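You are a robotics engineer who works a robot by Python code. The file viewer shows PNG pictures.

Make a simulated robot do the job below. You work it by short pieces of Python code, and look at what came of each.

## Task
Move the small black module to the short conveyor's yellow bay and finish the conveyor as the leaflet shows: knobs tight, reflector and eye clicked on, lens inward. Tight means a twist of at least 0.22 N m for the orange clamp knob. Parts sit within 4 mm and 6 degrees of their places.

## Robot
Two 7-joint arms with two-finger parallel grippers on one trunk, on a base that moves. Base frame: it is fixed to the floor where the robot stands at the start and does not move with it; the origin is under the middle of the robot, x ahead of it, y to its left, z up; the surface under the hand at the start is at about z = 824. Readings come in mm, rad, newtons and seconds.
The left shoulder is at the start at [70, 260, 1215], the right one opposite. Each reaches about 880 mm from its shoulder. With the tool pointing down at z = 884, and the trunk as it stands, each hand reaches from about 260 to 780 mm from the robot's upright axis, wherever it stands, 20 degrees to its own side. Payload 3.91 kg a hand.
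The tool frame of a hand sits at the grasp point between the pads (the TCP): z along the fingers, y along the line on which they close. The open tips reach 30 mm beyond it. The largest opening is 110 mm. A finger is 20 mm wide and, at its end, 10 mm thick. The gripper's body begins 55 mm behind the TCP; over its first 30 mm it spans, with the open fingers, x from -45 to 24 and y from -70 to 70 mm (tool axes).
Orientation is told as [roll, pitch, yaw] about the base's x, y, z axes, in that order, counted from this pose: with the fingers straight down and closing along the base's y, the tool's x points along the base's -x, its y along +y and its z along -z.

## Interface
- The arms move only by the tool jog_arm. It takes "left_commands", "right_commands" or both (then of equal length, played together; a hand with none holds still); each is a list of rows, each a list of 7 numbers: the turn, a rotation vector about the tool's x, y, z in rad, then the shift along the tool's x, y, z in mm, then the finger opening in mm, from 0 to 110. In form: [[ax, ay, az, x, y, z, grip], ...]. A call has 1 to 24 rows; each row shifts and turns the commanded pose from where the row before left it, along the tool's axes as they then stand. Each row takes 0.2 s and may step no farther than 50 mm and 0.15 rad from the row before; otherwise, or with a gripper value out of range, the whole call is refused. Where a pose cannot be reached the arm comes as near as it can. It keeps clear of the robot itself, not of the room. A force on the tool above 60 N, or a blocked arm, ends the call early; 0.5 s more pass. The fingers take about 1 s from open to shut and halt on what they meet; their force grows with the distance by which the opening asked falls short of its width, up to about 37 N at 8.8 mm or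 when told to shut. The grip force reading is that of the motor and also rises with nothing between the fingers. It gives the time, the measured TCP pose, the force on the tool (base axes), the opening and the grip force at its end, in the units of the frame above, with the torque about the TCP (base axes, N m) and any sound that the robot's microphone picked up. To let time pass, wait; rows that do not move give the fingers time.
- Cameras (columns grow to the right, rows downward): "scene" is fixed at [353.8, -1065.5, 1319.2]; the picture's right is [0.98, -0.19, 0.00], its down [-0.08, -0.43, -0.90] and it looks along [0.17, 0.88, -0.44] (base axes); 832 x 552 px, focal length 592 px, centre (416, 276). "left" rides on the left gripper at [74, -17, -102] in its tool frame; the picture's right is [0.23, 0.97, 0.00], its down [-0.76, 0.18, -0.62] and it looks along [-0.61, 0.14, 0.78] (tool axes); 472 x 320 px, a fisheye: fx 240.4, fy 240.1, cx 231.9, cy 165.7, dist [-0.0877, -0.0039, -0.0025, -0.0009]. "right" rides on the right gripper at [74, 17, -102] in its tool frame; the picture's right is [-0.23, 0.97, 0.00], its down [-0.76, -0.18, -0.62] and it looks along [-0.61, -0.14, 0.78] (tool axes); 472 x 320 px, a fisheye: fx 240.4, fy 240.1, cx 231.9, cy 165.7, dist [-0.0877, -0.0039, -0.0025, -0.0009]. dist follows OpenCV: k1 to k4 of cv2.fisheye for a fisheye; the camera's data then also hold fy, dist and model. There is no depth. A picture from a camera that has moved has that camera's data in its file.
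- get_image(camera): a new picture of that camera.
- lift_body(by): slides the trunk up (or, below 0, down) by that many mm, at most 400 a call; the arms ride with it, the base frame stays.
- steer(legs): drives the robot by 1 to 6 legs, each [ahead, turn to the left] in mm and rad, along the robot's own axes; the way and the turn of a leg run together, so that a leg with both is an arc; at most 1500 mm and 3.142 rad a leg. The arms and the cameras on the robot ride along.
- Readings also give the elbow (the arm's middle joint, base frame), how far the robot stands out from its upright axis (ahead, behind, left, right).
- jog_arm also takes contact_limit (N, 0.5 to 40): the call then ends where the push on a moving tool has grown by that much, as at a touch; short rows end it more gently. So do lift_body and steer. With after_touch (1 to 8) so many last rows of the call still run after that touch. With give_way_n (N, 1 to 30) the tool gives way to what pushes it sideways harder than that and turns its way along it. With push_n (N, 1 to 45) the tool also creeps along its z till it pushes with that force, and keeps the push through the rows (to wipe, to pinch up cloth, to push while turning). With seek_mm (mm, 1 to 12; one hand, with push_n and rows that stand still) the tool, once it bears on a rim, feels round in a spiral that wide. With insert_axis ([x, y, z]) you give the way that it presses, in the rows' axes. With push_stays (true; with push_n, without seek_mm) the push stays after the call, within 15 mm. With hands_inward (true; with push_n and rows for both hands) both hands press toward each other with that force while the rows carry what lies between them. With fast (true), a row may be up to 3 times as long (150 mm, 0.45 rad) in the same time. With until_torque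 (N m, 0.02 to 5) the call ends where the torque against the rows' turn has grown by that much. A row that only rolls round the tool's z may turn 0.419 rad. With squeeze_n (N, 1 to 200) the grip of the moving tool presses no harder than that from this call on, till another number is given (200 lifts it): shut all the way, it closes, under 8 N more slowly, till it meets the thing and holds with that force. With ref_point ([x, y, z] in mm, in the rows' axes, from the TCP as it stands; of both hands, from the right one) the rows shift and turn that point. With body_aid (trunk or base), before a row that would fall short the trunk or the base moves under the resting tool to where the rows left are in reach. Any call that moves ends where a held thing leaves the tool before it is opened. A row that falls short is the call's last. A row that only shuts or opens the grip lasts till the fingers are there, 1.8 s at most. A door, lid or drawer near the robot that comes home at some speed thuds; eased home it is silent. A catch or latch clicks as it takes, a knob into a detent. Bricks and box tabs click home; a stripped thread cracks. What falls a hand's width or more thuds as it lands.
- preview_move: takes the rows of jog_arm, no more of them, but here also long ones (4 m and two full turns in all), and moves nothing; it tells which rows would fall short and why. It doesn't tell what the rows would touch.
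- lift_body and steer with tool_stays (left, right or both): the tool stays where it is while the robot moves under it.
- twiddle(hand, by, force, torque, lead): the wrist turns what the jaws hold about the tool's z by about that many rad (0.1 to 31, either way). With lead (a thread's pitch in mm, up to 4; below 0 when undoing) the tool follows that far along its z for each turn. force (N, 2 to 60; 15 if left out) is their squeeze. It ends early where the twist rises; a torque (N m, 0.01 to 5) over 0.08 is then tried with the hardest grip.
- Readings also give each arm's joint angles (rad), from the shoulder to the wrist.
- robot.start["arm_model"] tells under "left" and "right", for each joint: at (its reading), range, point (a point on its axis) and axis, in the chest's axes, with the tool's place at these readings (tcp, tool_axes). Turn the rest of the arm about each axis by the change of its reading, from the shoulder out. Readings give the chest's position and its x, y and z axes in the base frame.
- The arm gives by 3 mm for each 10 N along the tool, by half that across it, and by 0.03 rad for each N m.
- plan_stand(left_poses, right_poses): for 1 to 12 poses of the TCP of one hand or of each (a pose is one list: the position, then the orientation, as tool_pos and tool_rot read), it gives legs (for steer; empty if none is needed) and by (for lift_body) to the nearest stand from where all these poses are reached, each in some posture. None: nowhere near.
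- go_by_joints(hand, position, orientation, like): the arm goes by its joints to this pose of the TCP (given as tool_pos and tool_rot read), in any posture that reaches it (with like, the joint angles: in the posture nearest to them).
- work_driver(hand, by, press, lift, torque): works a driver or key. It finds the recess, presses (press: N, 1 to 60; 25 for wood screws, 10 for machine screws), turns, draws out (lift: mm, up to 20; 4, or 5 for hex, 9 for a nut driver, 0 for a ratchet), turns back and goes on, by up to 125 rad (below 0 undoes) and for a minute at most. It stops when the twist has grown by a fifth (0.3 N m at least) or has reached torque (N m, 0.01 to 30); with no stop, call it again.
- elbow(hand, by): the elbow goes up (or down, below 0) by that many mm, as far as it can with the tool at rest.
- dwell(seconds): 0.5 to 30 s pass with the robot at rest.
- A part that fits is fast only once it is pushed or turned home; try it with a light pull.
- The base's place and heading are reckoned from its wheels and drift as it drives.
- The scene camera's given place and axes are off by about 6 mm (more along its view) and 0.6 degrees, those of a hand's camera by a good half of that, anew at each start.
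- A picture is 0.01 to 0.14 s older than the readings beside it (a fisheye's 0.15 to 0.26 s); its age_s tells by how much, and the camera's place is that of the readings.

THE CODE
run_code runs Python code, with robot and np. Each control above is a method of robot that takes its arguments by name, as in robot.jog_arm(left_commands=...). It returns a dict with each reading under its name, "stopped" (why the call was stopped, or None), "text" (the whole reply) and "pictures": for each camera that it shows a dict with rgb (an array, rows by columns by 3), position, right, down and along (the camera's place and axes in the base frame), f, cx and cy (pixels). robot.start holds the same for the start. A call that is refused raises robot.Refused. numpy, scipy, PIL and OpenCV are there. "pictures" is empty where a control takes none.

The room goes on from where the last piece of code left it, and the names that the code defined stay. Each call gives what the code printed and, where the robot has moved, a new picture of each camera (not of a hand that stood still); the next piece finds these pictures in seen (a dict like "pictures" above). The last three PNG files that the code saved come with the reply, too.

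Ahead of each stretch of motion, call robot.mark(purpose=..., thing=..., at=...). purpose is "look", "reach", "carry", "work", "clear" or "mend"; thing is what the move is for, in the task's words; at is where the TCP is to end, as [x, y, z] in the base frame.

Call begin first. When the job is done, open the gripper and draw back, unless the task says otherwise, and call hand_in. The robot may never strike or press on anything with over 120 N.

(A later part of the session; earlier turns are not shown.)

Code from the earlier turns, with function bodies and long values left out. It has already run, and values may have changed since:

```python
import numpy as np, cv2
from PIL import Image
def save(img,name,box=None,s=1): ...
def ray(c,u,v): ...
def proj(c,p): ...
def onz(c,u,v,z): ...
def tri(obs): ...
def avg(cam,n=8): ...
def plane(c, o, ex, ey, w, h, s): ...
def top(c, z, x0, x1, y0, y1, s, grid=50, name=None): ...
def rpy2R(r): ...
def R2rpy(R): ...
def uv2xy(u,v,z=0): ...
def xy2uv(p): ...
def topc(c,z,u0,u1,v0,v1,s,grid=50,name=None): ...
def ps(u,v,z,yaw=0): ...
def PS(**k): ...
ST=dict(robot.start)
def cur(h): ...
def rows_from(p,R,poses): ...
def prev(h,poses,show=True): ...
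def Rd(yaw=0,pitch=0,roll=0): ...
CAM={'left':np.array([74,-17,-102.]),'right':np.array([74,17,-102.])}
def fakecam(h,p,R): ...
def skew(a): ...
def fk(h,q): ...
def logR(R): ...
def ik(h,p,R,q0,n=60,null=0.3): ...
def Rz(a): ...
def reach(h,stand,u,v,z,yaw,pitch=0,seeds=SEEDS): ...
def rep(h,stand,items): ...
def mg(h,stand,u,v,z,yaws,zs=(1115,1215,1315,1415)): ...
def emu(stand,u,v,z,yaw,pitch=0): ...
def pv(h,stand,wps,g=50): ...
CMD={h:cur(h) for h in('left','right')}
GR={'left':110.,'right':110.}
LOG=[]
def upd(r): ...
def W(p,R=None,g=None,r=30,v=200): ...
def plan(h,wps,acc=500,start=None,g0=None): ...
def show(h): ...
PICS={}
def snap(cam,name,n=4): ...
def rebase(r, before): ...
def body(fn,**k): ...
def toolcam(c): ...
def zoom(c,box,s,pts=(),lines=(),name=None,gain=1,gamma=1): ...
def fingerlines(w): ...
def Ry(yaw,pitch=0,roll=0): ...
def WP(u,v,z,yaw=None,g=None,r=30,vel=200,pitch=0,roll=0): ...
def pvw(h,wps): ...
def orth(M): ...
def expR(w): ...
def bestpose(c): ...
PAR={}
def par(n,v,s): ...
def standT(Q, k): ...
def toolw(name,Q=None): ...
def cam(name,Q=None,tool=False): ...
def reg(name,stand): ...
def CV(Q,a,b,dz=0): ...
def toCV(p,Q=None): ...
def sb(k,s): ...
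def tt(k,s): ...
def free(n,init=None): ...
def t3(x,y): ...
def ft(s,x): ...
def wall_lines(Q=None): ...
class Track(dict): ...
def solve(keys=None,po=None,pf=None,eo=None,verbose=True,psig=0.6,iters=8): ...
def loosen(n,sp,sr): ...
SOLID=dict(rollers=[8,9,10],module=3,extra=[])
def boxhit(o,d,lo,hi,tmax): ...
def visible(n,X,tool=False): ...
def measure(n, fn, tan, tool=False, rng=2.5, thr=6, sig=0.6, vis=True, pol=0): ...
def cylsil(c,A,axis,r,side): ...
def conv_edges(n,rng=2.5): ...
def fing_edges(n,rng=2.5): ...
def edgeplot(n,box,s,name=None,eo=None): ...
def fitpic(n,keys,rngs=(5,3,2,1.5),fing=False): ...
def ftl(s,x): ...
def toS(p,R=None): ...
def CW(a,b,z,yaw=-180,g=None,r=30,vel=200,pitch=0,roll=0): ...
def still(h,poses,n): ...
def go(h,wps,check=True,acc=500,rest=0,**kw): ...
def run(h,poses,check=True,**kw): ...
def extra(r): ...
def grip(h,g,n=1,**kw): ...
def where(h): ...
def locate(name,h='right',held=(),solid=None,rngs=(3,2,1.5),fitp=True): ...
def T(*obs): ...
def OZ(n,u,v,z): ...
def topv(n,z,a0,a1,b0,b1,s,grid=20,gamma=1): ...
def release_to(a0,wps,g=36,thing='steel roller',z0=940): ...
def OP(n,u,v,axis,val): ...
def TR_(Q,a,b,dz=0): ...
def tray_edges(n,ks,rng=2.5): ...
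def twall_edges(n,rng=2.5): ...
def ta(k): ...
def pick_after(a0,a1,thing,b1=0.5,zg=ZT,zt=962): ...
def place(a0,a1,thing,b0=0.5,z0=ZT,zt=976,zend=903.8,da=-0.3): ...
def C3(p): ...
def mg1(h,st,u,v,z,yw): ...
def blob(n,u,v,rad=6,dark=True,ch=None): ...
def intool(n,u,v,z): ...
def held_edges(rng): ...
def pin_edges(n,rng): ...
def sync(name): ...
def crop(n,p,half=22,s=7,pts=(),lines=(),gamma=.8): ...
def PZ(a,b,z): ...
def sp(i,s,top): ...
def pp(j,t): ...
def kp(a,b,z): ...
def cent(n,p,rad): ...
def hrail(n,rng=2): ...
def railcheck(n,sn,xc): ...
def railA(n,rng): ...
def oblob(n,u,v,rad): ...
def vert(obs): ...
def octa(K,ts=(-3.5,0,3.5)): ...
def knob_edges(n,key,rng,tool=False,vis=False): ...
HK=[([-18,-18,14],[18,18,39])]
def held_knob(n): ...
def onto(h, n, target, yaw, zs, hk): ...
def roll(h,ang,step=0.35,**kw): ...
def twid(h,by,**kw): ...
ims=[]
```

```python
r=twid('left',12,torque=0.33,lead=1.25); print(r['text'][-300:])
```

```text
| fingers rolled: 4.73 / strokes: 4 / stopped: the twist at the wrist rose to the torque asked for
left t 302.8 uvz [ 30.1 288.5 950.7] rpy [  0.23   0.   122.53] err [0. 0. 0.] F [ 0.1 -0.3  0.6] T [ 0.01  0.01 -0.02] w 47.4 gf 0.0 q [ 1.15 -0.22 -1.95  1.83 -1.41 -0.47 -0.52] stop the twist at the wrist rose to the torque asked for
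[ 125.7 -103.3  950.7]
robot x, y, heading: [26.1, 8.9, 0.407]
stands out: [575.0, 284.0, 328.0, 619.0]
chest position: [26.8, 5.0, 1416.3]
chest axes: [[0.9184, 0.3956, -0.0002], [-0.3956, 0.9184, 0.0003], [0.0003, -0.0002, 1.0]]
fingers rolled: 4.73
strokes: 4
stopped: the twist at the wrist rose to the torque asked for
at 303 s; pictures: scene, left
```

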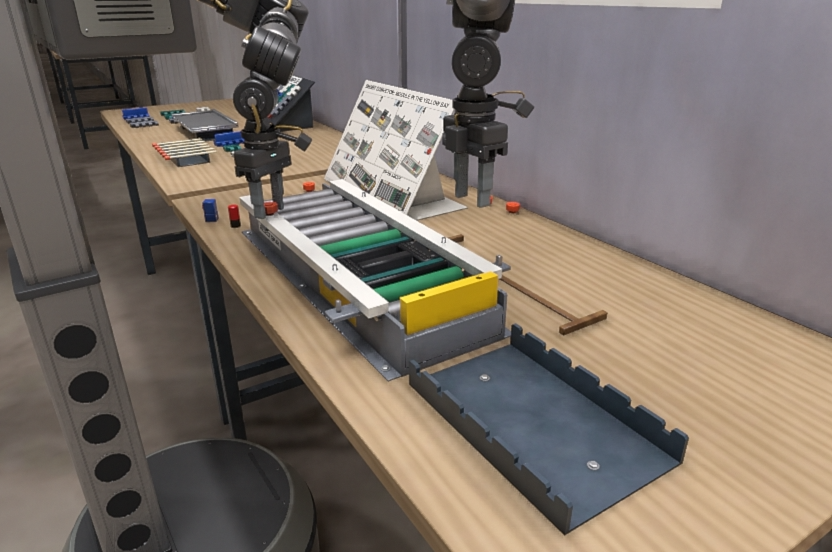

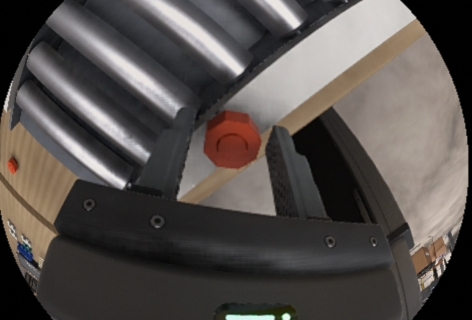

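```python
SOLID['extra']=SOLID['extra']+[([108,-121,16],[142,-87,38])]
kb=PAR['kB']; yb=180+np.degrees(kb[2]); w=where('left')
robot.mark(purpose='clear',thing='orange clamp knob',at=CW(w[0],w[1],990)['p'].tolist())
robot.mark(purpose='reach',thing='second orange clamp knob',at=CW(kb[0],kb[1],854)['p'].tolist())
wp=[CW(w[0],w[1],975,122.9,vel=100,r=3),CW(w[0],w[1],1000,122.9,g=47,r=20),CW(kb[0],kb[1],975,yb,r=50),CW(kb[0],kb[1],885,yb,r=3),CW(kb[0],kb[1],854,yb,vel=60)]
pvw('left',wp); go('left',wp,rest=2); print(where('left'))
def knobview(n,z=16,name='b.png'):
    im=plane(cam(n,tool=True),[30,-30,z],[0,1,0],[-1,0,0],60,60,9); im=(255*(im/255.)**.6).astype(np.uint8); im[270,::4]=(0,0,255); im[::4,270]=(0,0,255); Image.fromarray(im).save(name)
c=snap('left','L8'); reg('L8',1); par('hk',[0,0,0,toolw('L8')[0][2]-838,15.75],[3,3,.15,.5,.05]); held_knob('L8'); print(PAR['hk']); knobview('L8')
```

```text
21 rows: every row is in reach
left t 307.5 uvz [-358.7  525.7  853.7] rpy [  -0.11    0.11 -162.86] err [-2.8 -2.6 -0.3] F [ 0.5 -0.5  0. ] T [-0.02  0.02 -0.04] w 47.4 gf 0.0 q [ 1.2   0.57 -2.06  1.22 -0.82 -0.08 -0.61] stop None
[-264.9  131.   853.7]
[ 1.543  3.694  0.033 15.415 15.763]
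at 308 s; pictures: scene, left, b.png
```

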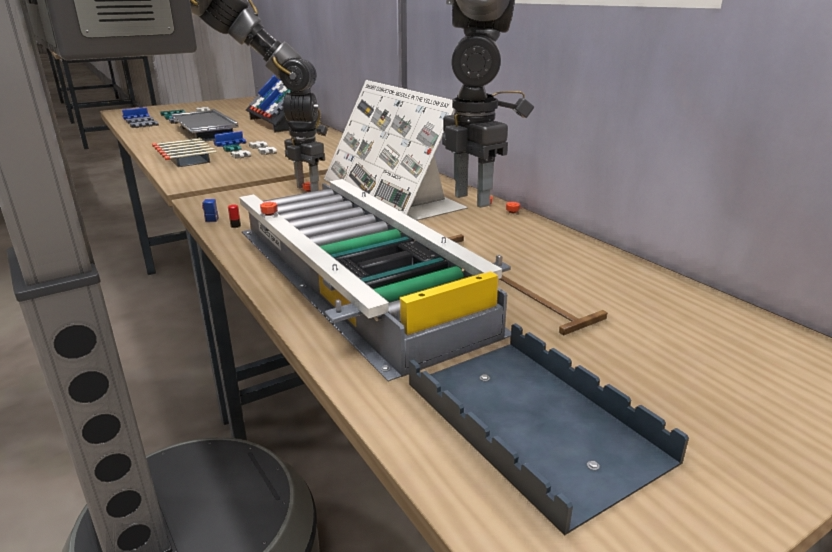

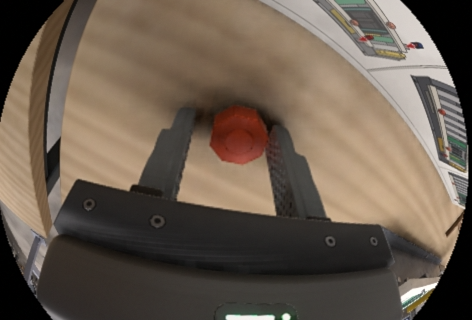

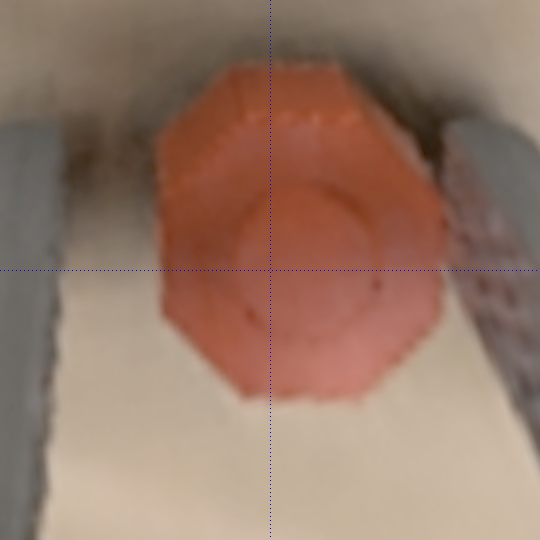

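```python
CMD['left']=cur('left')
p,R=CMD['left']; p2=p+R@np.array([1.7,3.2,0]); run('left',[(p2,R,40)],check=False); grip('left',0,2)
w=where('left')
robot.mark(purpose='carry',thing='second orange clamp knob',at=CW(125,103.7,957)['p'].tolist())
wp=[CW(w[0],w[1],880,yb,vel=110,r=5),CW(w[0]+10,w[1]-10,1000,yb+15,r=60),CW(125,103.7,1005,320)]
pvw('left',wp+[CW(125,103.7,945,320)])
go('left',wp,rest=2); print(where('left'))
locate('L9','left',held=HK); par('hk',[0,0.46,0,16,15.75],[2,1,.1,.7,.05]); held_knob('L9'); print(PAR['hk'])
zoom(cam('L9'),(190,60,290,170),9,pts=[PZ(125,103.7,923.5),PZ(125,103.7,914.3)],name='b.png',gamma=.8);
```

```text
left t 308.3 uvz [-355.2  529.5  854.6] rpy [  -0.11    0.11 -162.34] err [0.9 1.2 0.9] F [-1.3 -0.5  0.1] T [ 0.02  0.02 -0.02] w 40.3 gf 0.1 q [ 1.2   0.56 -2.06  1.22 -0.83 -0.08 -0.6 ] stop None
left t 309.1 uvz [-355.1  529.7  854.4] rpy [  -0.11    0.11 -162.34] err [1.  1.4 0.7] F [-0.3 -0.3  0.4] T [-0.02  0.04  0.02] w 30.6 gf 37.5 q [ 1.2   0.56 -2.06  1.21 -0.83 -0.08 -0.6 ] stop None
22 rows: every row is in reach
left t 313.8 uvz [  32.6  499.6 1005.1] rpy [  0.11   0.   -40.07] err [1.7 4.  0.1] F [ 0.8  0.8 -1.1] T [-0.03  0.   -0.02] w 30.6 gf 37.5 q [ 1.4  -0.15 -1.86  1.31 -1.27 -0.1   2.31] stop None
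[ 126.6  107.8 1005.1]
it 2 n 78 median |r| 0.257 prior 3.1
L9 seen at [ 125.18  105.77 1004.69] rpy [  0.    -0.05 -39.77] corr [-1.1  -1.86 -0.57] sd [0.5  0.42 0.65]
[-0.382  0.214 -0.011 16.066 15.747]
at 314 s; pictures: scene, left, b.png
```

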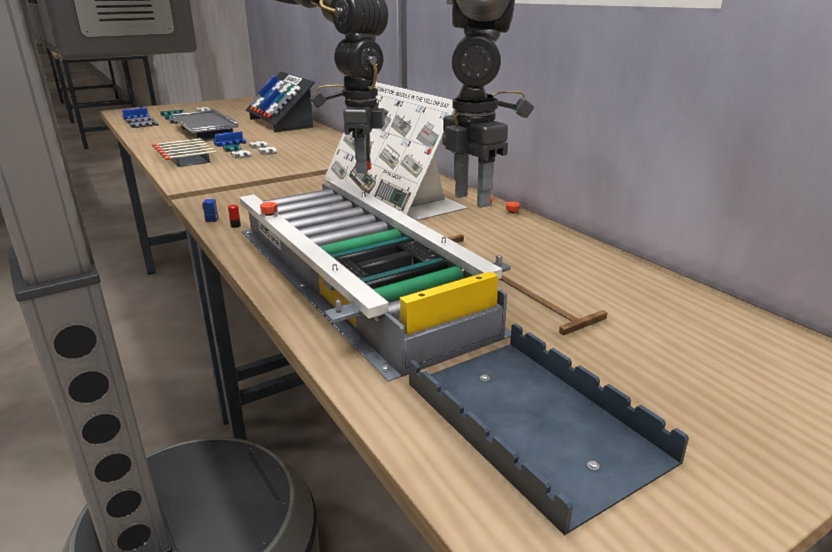

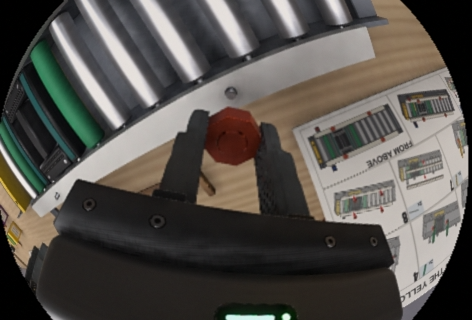

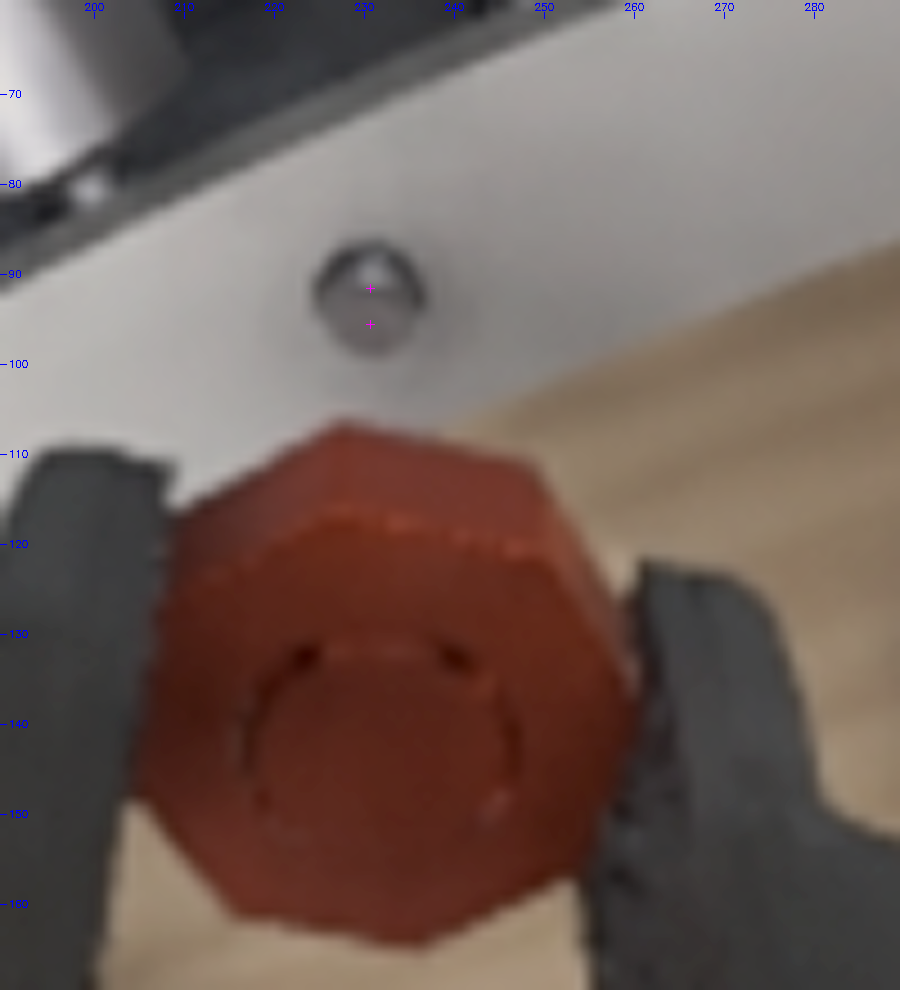

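```python
print(OZ('L9',231,95.4,923.5))
a_,b_=onto('left','L9',OZ('L9',231,95.4,923.5)[:2],320,None,PAR['hk']); print(a_,b_)
go('left',[CW(a_,b_,985,320,vel=70,r=5),CW(a_,b_,967,320,vel=70)]); print(where('left'))
go('left',[CW(a_,b_,949,320,vel=12)],contact_limit=4); print(where('left'))
assert 954<where('left')[2]<959.5
robot.mark(purpose='work',thing='second orange clamp knob',at=CW(125,103.7,951)['p'].tolist())
r=roll('left',4.712,step=0.4,push_n=4,until_torque=0.15)
```

```text
[124.7 103.7 923.5]
124.61812104961413 103.2699012607115
left t 315.1 uvz [ 32.2 496.7 968. ] rpy [  0.11   0.11 -40.07] err [1.6 1.6 1. ] F [-1.2  0.4  0.1] T [ 0.03 -0.03  0.02] w 30.6 gf 36.9 q [ 1.33 -0.17 -1.9   1.24 -1.22 -0.13  2.25] stop None
[126.2 104.8 968. ]
  | stopped in row 6 (left hand): the force on the tool changed by as much as was asked; the commanded pose now lies on the row's line, as far along as the tool got
left t 316.9 uvz [ 31.  495.9 958.2] rpy [ -0.     0.11 -40.07] err [0. 0. 0.] F [ 0.3 -0.1  0.1] T [-0.1  -0.03  0.02] w 30.6 gf 37.7 q [ 1.31 -0.17 -1.91  1.21 -1.2  -0.14  2.23] stop stopped in row 6 (left hand): the force on the tool changed by as much as was asked; the commanded pose now lies on the row's line, as far along as the tool got
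[125.  104.  958.2]
left t 319.9 uvz [ 31.5 497.3 956.6] rpy [ 0.17  0.   49.6 ] err [0. 0. 0.] F [0.3 0.6 3.6] T [ 0.   -0.02  0.07] w 30.6 gf 37.1 q [ 1.62 -0.4  -2.58  1.35 -0.56  0.23 -2.03] stop None
[125.5 105.4 956.6]
at 320 s; pictures: scene, left
```

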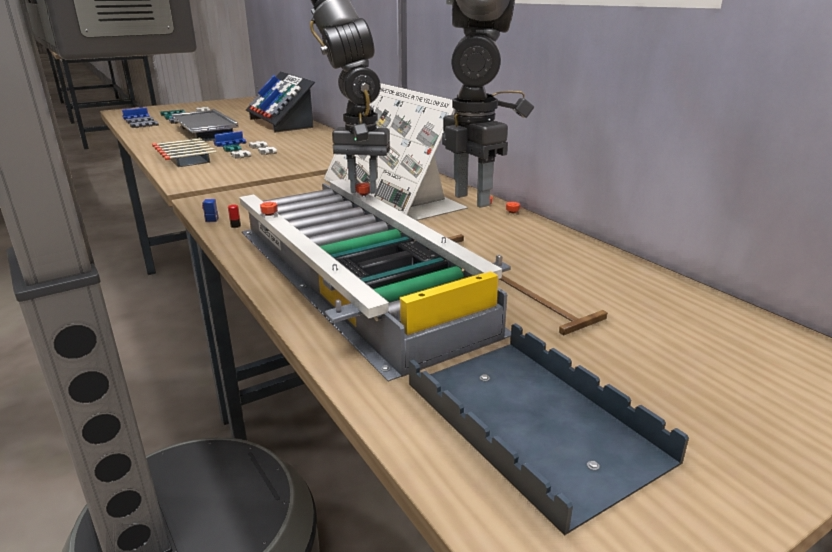

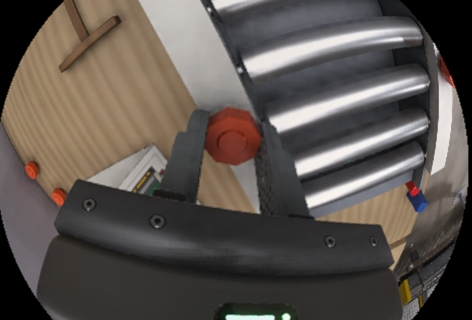

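```python
def stroke(h,ang=4.712,lead=1.25,op=44):
    n=int(np.ceil(ang/0.4))
    rows=[[0,0,0,0,0,0,op]]+[[0,0,-ang/n,0,0,0,op]]*n+[[0,0,0,0,0,0,op],[0,0,0,0,0,0,0]]
    t=robot.preview_move(**{h+'_commands':rows})['text']
    assert 'every row is in reach' in t,t
    r=robot.jog_arm(**{h+'_commands':rows}); upd(r); extra(r); GR[h]=0; CMD[h]=cur(h); show(h)
    assert not r['stopped'] and 29<ST[h+'_gripper_width']<34.5
    return roll(h,ang,step=0.4,push_n=3,until_torque=0.15)
for i in range(3):
    r=stroke('left')
    if r['stopped']: break
```

```text
left t 324.2 uvz [ 30.9 495.9 955.4] rpy [ -0.11  -0.06 -40.19] err [0. 0. 0.] F [-0.1 -1.1  0.4] T [-0.01  0.01  0.01] w 30.6 gf 36.7 q [ 1.25 -0.16 -1.81  1.18 -1.27 -0.22  2.17] stop None
left t 327.2 uvz [ 31.3 497.2 955.1] rpy [-0.   -0.06 49.42] err [0. 0. 0.] F [ 1.  -0.7  3.4] T [ 0.01 -0.01  0.03] w 30.6 gf 36.7 q [ 1.61 -0.4  -2.58  1.35 -0.56  0.23 -2.04] stop None
[125.3 105.4 955.1]
left t 331.6 uvz [ 31.3 497.8 954.7] rpy [  0.06  -0.23 -40.24] err [0. 0. 0.] F [1.7 2.4 0.2] T [-0.02 -0.02 -0.01] w 30.6 gf 37.1 q [ 1.25 -0.16 -1.82  1.18 -1.27 -0.22  2.17] stop None
left t 334.7 uvz [ 30.1 496.5 953.2] rpy [ 0.11 -0.11 49.65] err [0. 0. 0.] F [ 0.2 -0.1  2.8] T [-0.01 -0.04  0.05] w 30.6 gf 37.2 q [ 1.61 -0.4  -2.58  1.34 -0.56  0.23 -2.04] stop None
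[124.2 104.6 953.2]
left t 338.7 uvz [ 30.8 496.7 953. ] rpy [  0.    -0.17 -40.19] err [0. 0. 0.] F [ 2.9 -0.3  0.8] T [-0.01 -0.01  0.  ] w 30.6 gf 36.8 q [ 1.23 -0.15 -1.79  1.16 -1.28 -0.24  2.15] stop None
left t 341.7 uvz [ 31.6 496.4 951.3] rpy [ 0.11 -0.11 49.54] err [0. 0. 0.] F [0.8 1.2 3.5] T [ 0.04 -0.01  0.03] w 30.6 gf 37.1 q [ 1.6  -0.4  -2.58  1.33 -0.57  0.23 -2.05] stop None
[125.6 104.5 951.3]
at 342 s; pictures: scene, left
```

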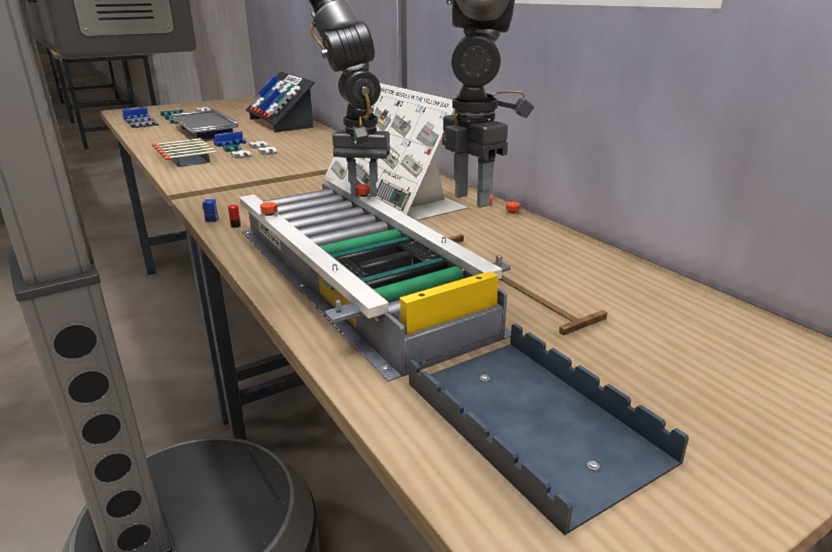

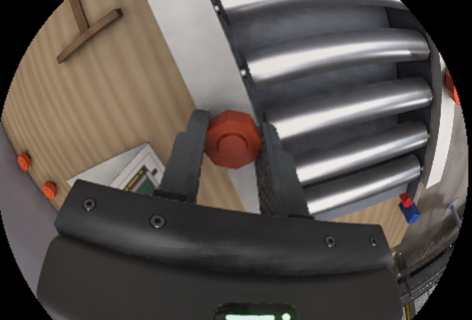

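```python
c=snap('left','L10'); reg('L10',1); c['solid']=dict(SOLID)
r=twid('left',15,torque=0.33,lead=1.25)
```

```text
| fingers rolled: 6.161 / strokes: 4 / stopped: the twist at the wrist rose to the torque asked for
left t 375.6 uvz [ 31.5 496.9 949. ] rpy [ 0.17  0.34 68.16] err [0. 0. 0.] F [ 0.5 -0.2  0.3] T [ 0.   -0.02  0.01] w 47.6 gf 0.0 q [ 1.45 -0.26 -2.26  1.26 -0.91  0.08 -1.97] stop the twist at the wrist rose to the torque asked for
[125.5 105.1 949. ]
at 376 s; pictures: scene, left
```

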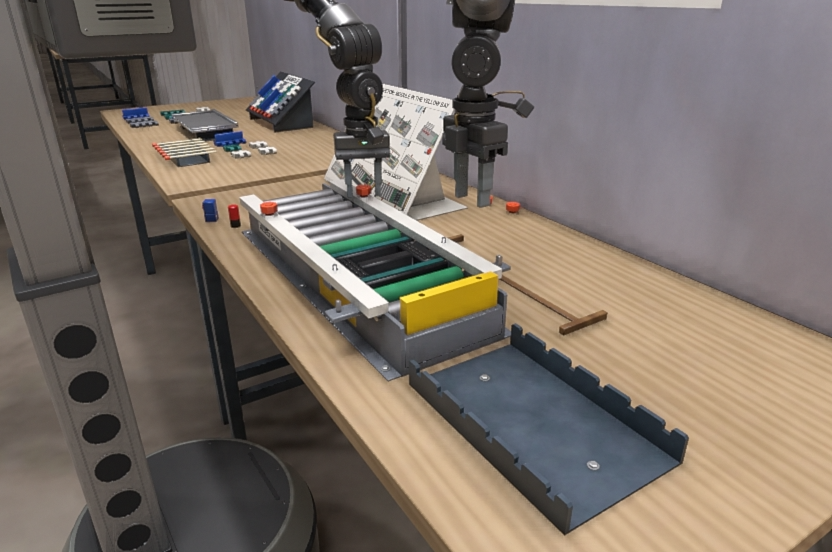

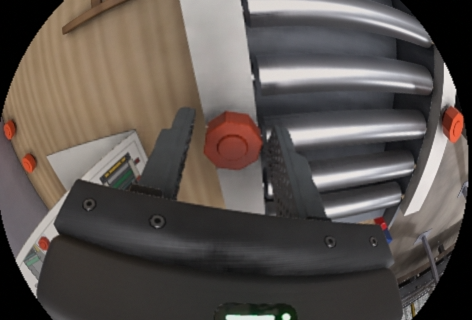

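```python
locate('L11','left')
oC=[('L10',*oblob('L10',50,190,10)[:2]),('L11',*oblob('L11',28,162,10)[:2]),('S1',*oblob('S1',486,199,11)[:2]),('R0',*oblob('R0',411,186.5,8)[:2])]
oD=[('L10',*oblob('L10',25,161,11)[:2]),('L11',*oblob('L11',10,129,10)[:2]),('S1',*oblob('S1',512.5,206,11)[:2])]
print('C',T(*oC),'D',T(*oD))
print('leaflet TR',T(('S1',457.5,101),('R0',446.5,232)),'BR',T(('S1',404,221),('L0',246,159)))
print('support corner',[OZ('S1',u,v,819) for u,v in[(466.5,207.5),(444,198.5),(413,204.5)]])
Image.fromarray(np.hstack([zoom(cam('L10'),(0,120,90,230),8,gamma=.8),zoom(cam('L11'),(0,90,90,200),8,gamma=.8)])).save('a.png')
zoom(cam('L2'),(60,40,200,180),7,name='b.png',gamma=.7)
print(ST['left_elbow'],ST['right_elbow'])
```

```text
it 3 n 52 median |r| 0.269 prior 1.5
L11 seen at [126.71 104.58 948.54] rpy [ 0.18  0.3  68.7 ] corr [ 1.4 -0.6 -0.9] sd [0.85 0.49 0.66]
C (array([114.7, 437.4, 846.5]), [[9.9, 9.3], [-4.2, -9.0], [-2.5, -2.0], [-3.3, 2.4]]) D (array([193.4, 459.5, 843.3]), [[6.2, 9.2], [-3.4, -12.9], [-1.5, -1.0]])
leaflet TR (array([  82.7,  376.5, 1079.4]), [[0.1, -0.5], [-0.1, -0.3]]) BR (array([ 88.4, 224.9, 819.8]), [[-0.1, 0.1], [-0.0, 0.1]])
support corner [array([ 90.8, 405.2, 819. ]), array([  2.6, 398.1, 819. ]), array([ -1.7, 306. , 819. ])]
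Traceback (most recent call last):
  File "code84", line 9, in <module>
    zoom(cam('L2'),(60,40,200,180),7,name='b.png',gamma=.7)
         ~~~^^^^^^
  File "code18", line 31, in cam
    h=c['hand']; d=Q['cam_'+h]; p,R=(np.zeros(3),I3) if tool else toolw(name,Q)
                                                                  ~~~~~^^^^^^^^
  File "code18", line 24, in toolw
    Q=Q or PAR; c=PICS[name]; p,R=bestpose(c); d=Q['pic_'+name]; Rs,ts=standT(Q,c['stand'])
                                                 ~^^^^^^^^^^^^^
KeyError: 'pic_L2'
at 376 s; pictures: a.png
```

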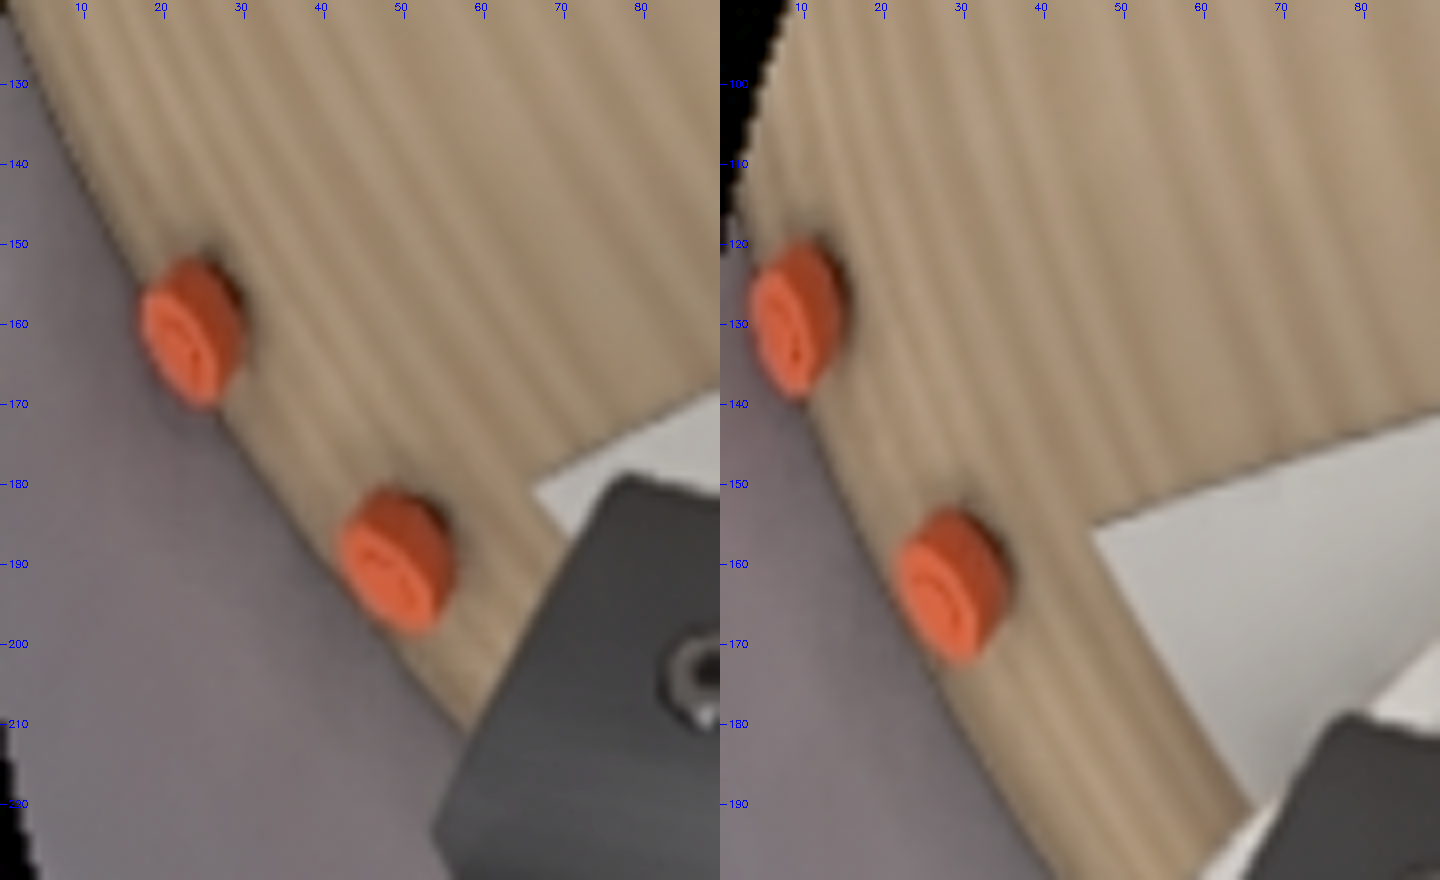

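```python
print('C',T(*oC[1:]),'D',T(*oD[1:]))
for o in oC[1:]+oD[1:]: print(o[0],OZ(*o,830))
reg('L2',1); PICS['L2']['solid']=dict(SOLID)
print('table back edge',[OZ('L11',u,v,817) for u,v in[(1.5,115),(14,150),(30,178),(40,196)]],[OZ('R15',*t3(u,v),817) for u,v in[(1303,150),(1305,300),(1270,470),(1215,610)]])
Image.fromarray(np.hstack([zoom(cam('L2'),(60,40,180,200),6,gamma=.7),zoom(cam('R1'),(400,160,472,280),8,gamma=.7)])).save('a.png')
Image.fromarray(np.hstack([zoom(cam('L0'),(370,150,472,320),5,gamma=.7),zoom(cam('L1'),(270,60,400,230),5,gamma=.7)])).save('b.png')
```

```text
C (array([ 88. , 467.3, 828.4]), [[0.3, -0.6], [0.0, -0.1], [0.2, 0.2]]) D (array([165.8, 489.4, 827.7]), [[0.3, -0.3], [0.2, -0.3]])
L11 [ 87.9 466.9 830. ]
S1 [ 92.1 463.9 830. ]
R0 [ 89.9 462.9 830. ]
L11 [166.1 487.  830. ]
S1 [172.4 483.2 830. ]
table back edge [array([203.1, 529.5, 817. ]), array([118.8, 528.8, 817. ]), array([ 46.7, 520.2, 817. ]), array([ -2.5, 525.6, 817. ])] [array([413.9, 529.6, 817. ]), array([489.3, 531.7, 817. ]), array([586.4, 527.9, 817. ]), array([690.3, 520.5, 817. ])]
at 376 s; pictures: a.png, b.png
```

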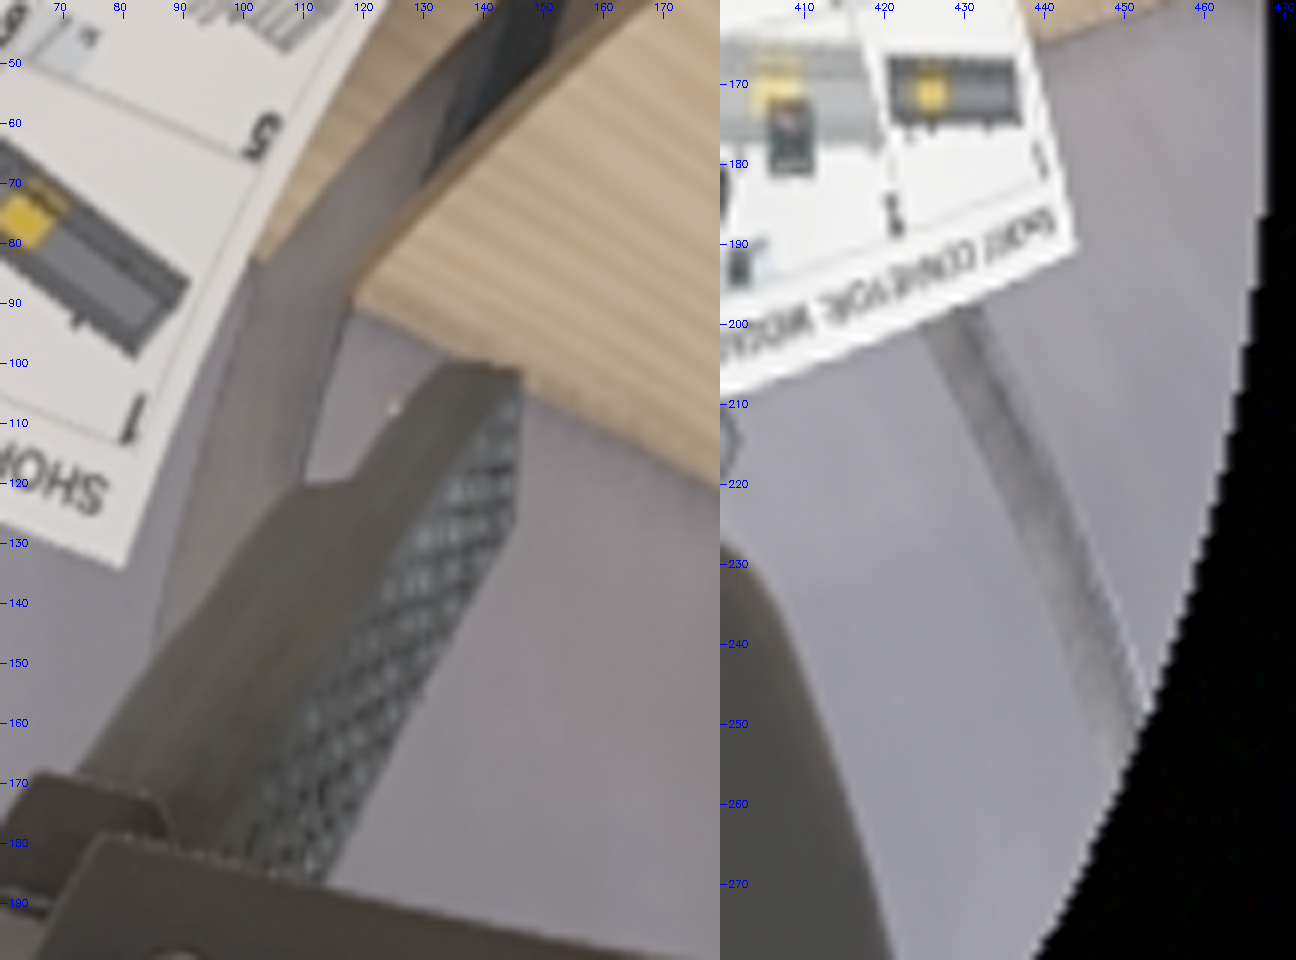

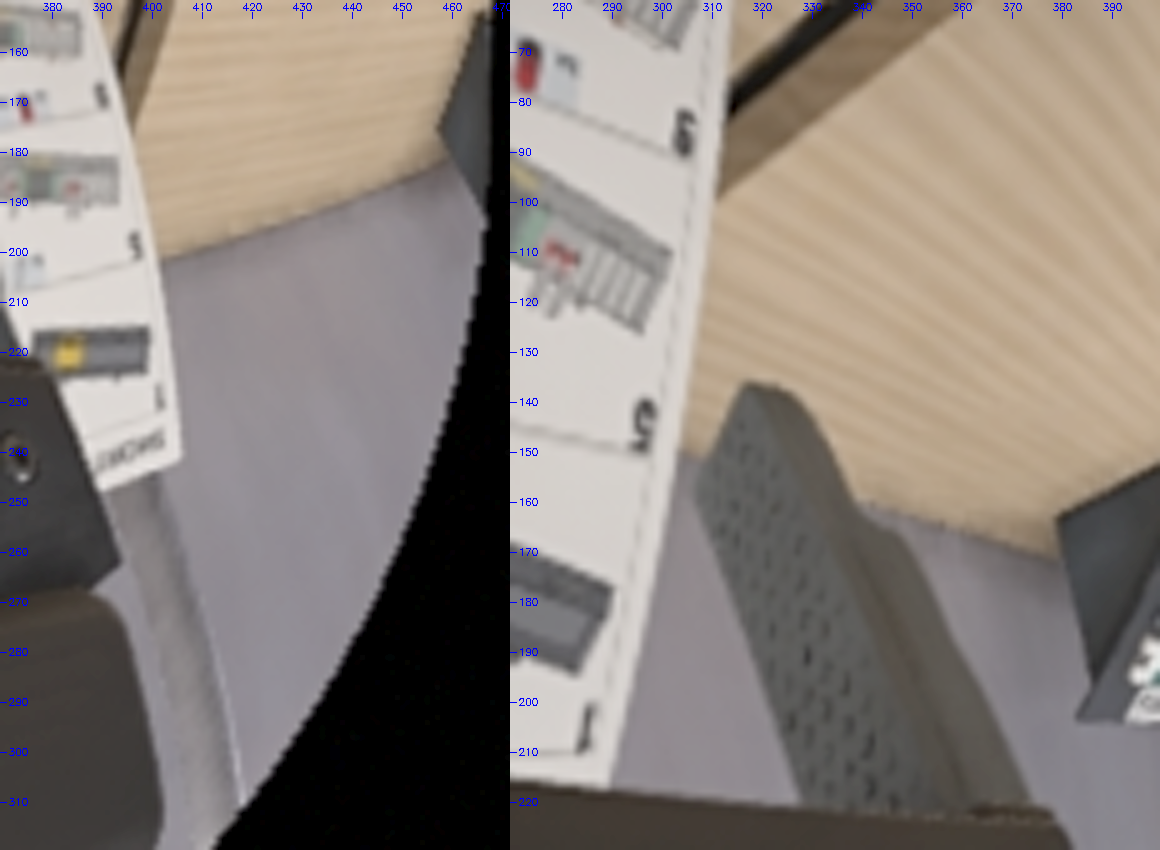

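```python
def armpts(h,q,cp,Rc):
    tp,tR,pts,axs=fk(h,np.array(q)); return cp+Rc@tp,Rc@tR,cp+pts@Rc.T,axs@Rc.T
def spheres(h,q,cp,Rc):
    tp,tR,pts,axs=armpts(h,q,cp,Rc); S=[]
    for t in np.linspace(0,1,6): S.append((pts[1]+t*(pts[3]-pts[1]),62,'upper'))
    for t in np.linspace(0,1,7): S.append((pts[3]+t*(pts[4]-pts[3]),52,'fore'))
    for t in(0,.5,1): S.append((pts[4]+t*(pts[5]-pts[4]),52,'wrist'))
    for z in(-150,-125,-105): S.append((tp+tR@[0,0,z],43,'flange'))
    S.append((tp+tR@(CAM[h]+[8,0,-6]),27,'cam'))
    for x in(-45,-10,24):
        for y in np.linspace(-70,70,8):
            for z in(-55,-85,-100): S.append((tp+tR@[x,y,z],1,'body'))
    for x in(-10,10):
        for y in(-32,32): S.append((tp+tR@[x,y,30],0,'tip'))
    return S
rec=[l for l in LOG if abs(l['time_s']-152.8)<.06][0]
S=spheres('right',rec['right_joint angles'],np.array(rec['chest position']),np.array(rec['chest axes']).T)
def drawS(n,S,box,s,name):
    c=cam(n); im=zoom(c,box,s,gamma=.6)
    for p,r_,_ in S:
        uv=(proj(c,p)-box[:2]+.5)*s; d=(p-c['position'])@c['along']
        if d>100: cv2.circle(im,tuple(uv.round().astype(int).tolist()),max(1,int(r_*c['f']/d*s)),(0,255,0),1)
    Image.fromarray(im).save(name)
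drawS('S2',S,(200,0,560,300),3.5,'a.png')
rec=[l for l in LOG if abs(l['time_s']-161.1)<.06][0]
drawS('S3',spheres('right',rec['right_joint angles'],np.array(rec['chest position']),np.array(rec['chest axes']).T),(200,0,600,260),3.5,'b.png')
```

```text
at 376 s; pictures: a.png, b.png
```

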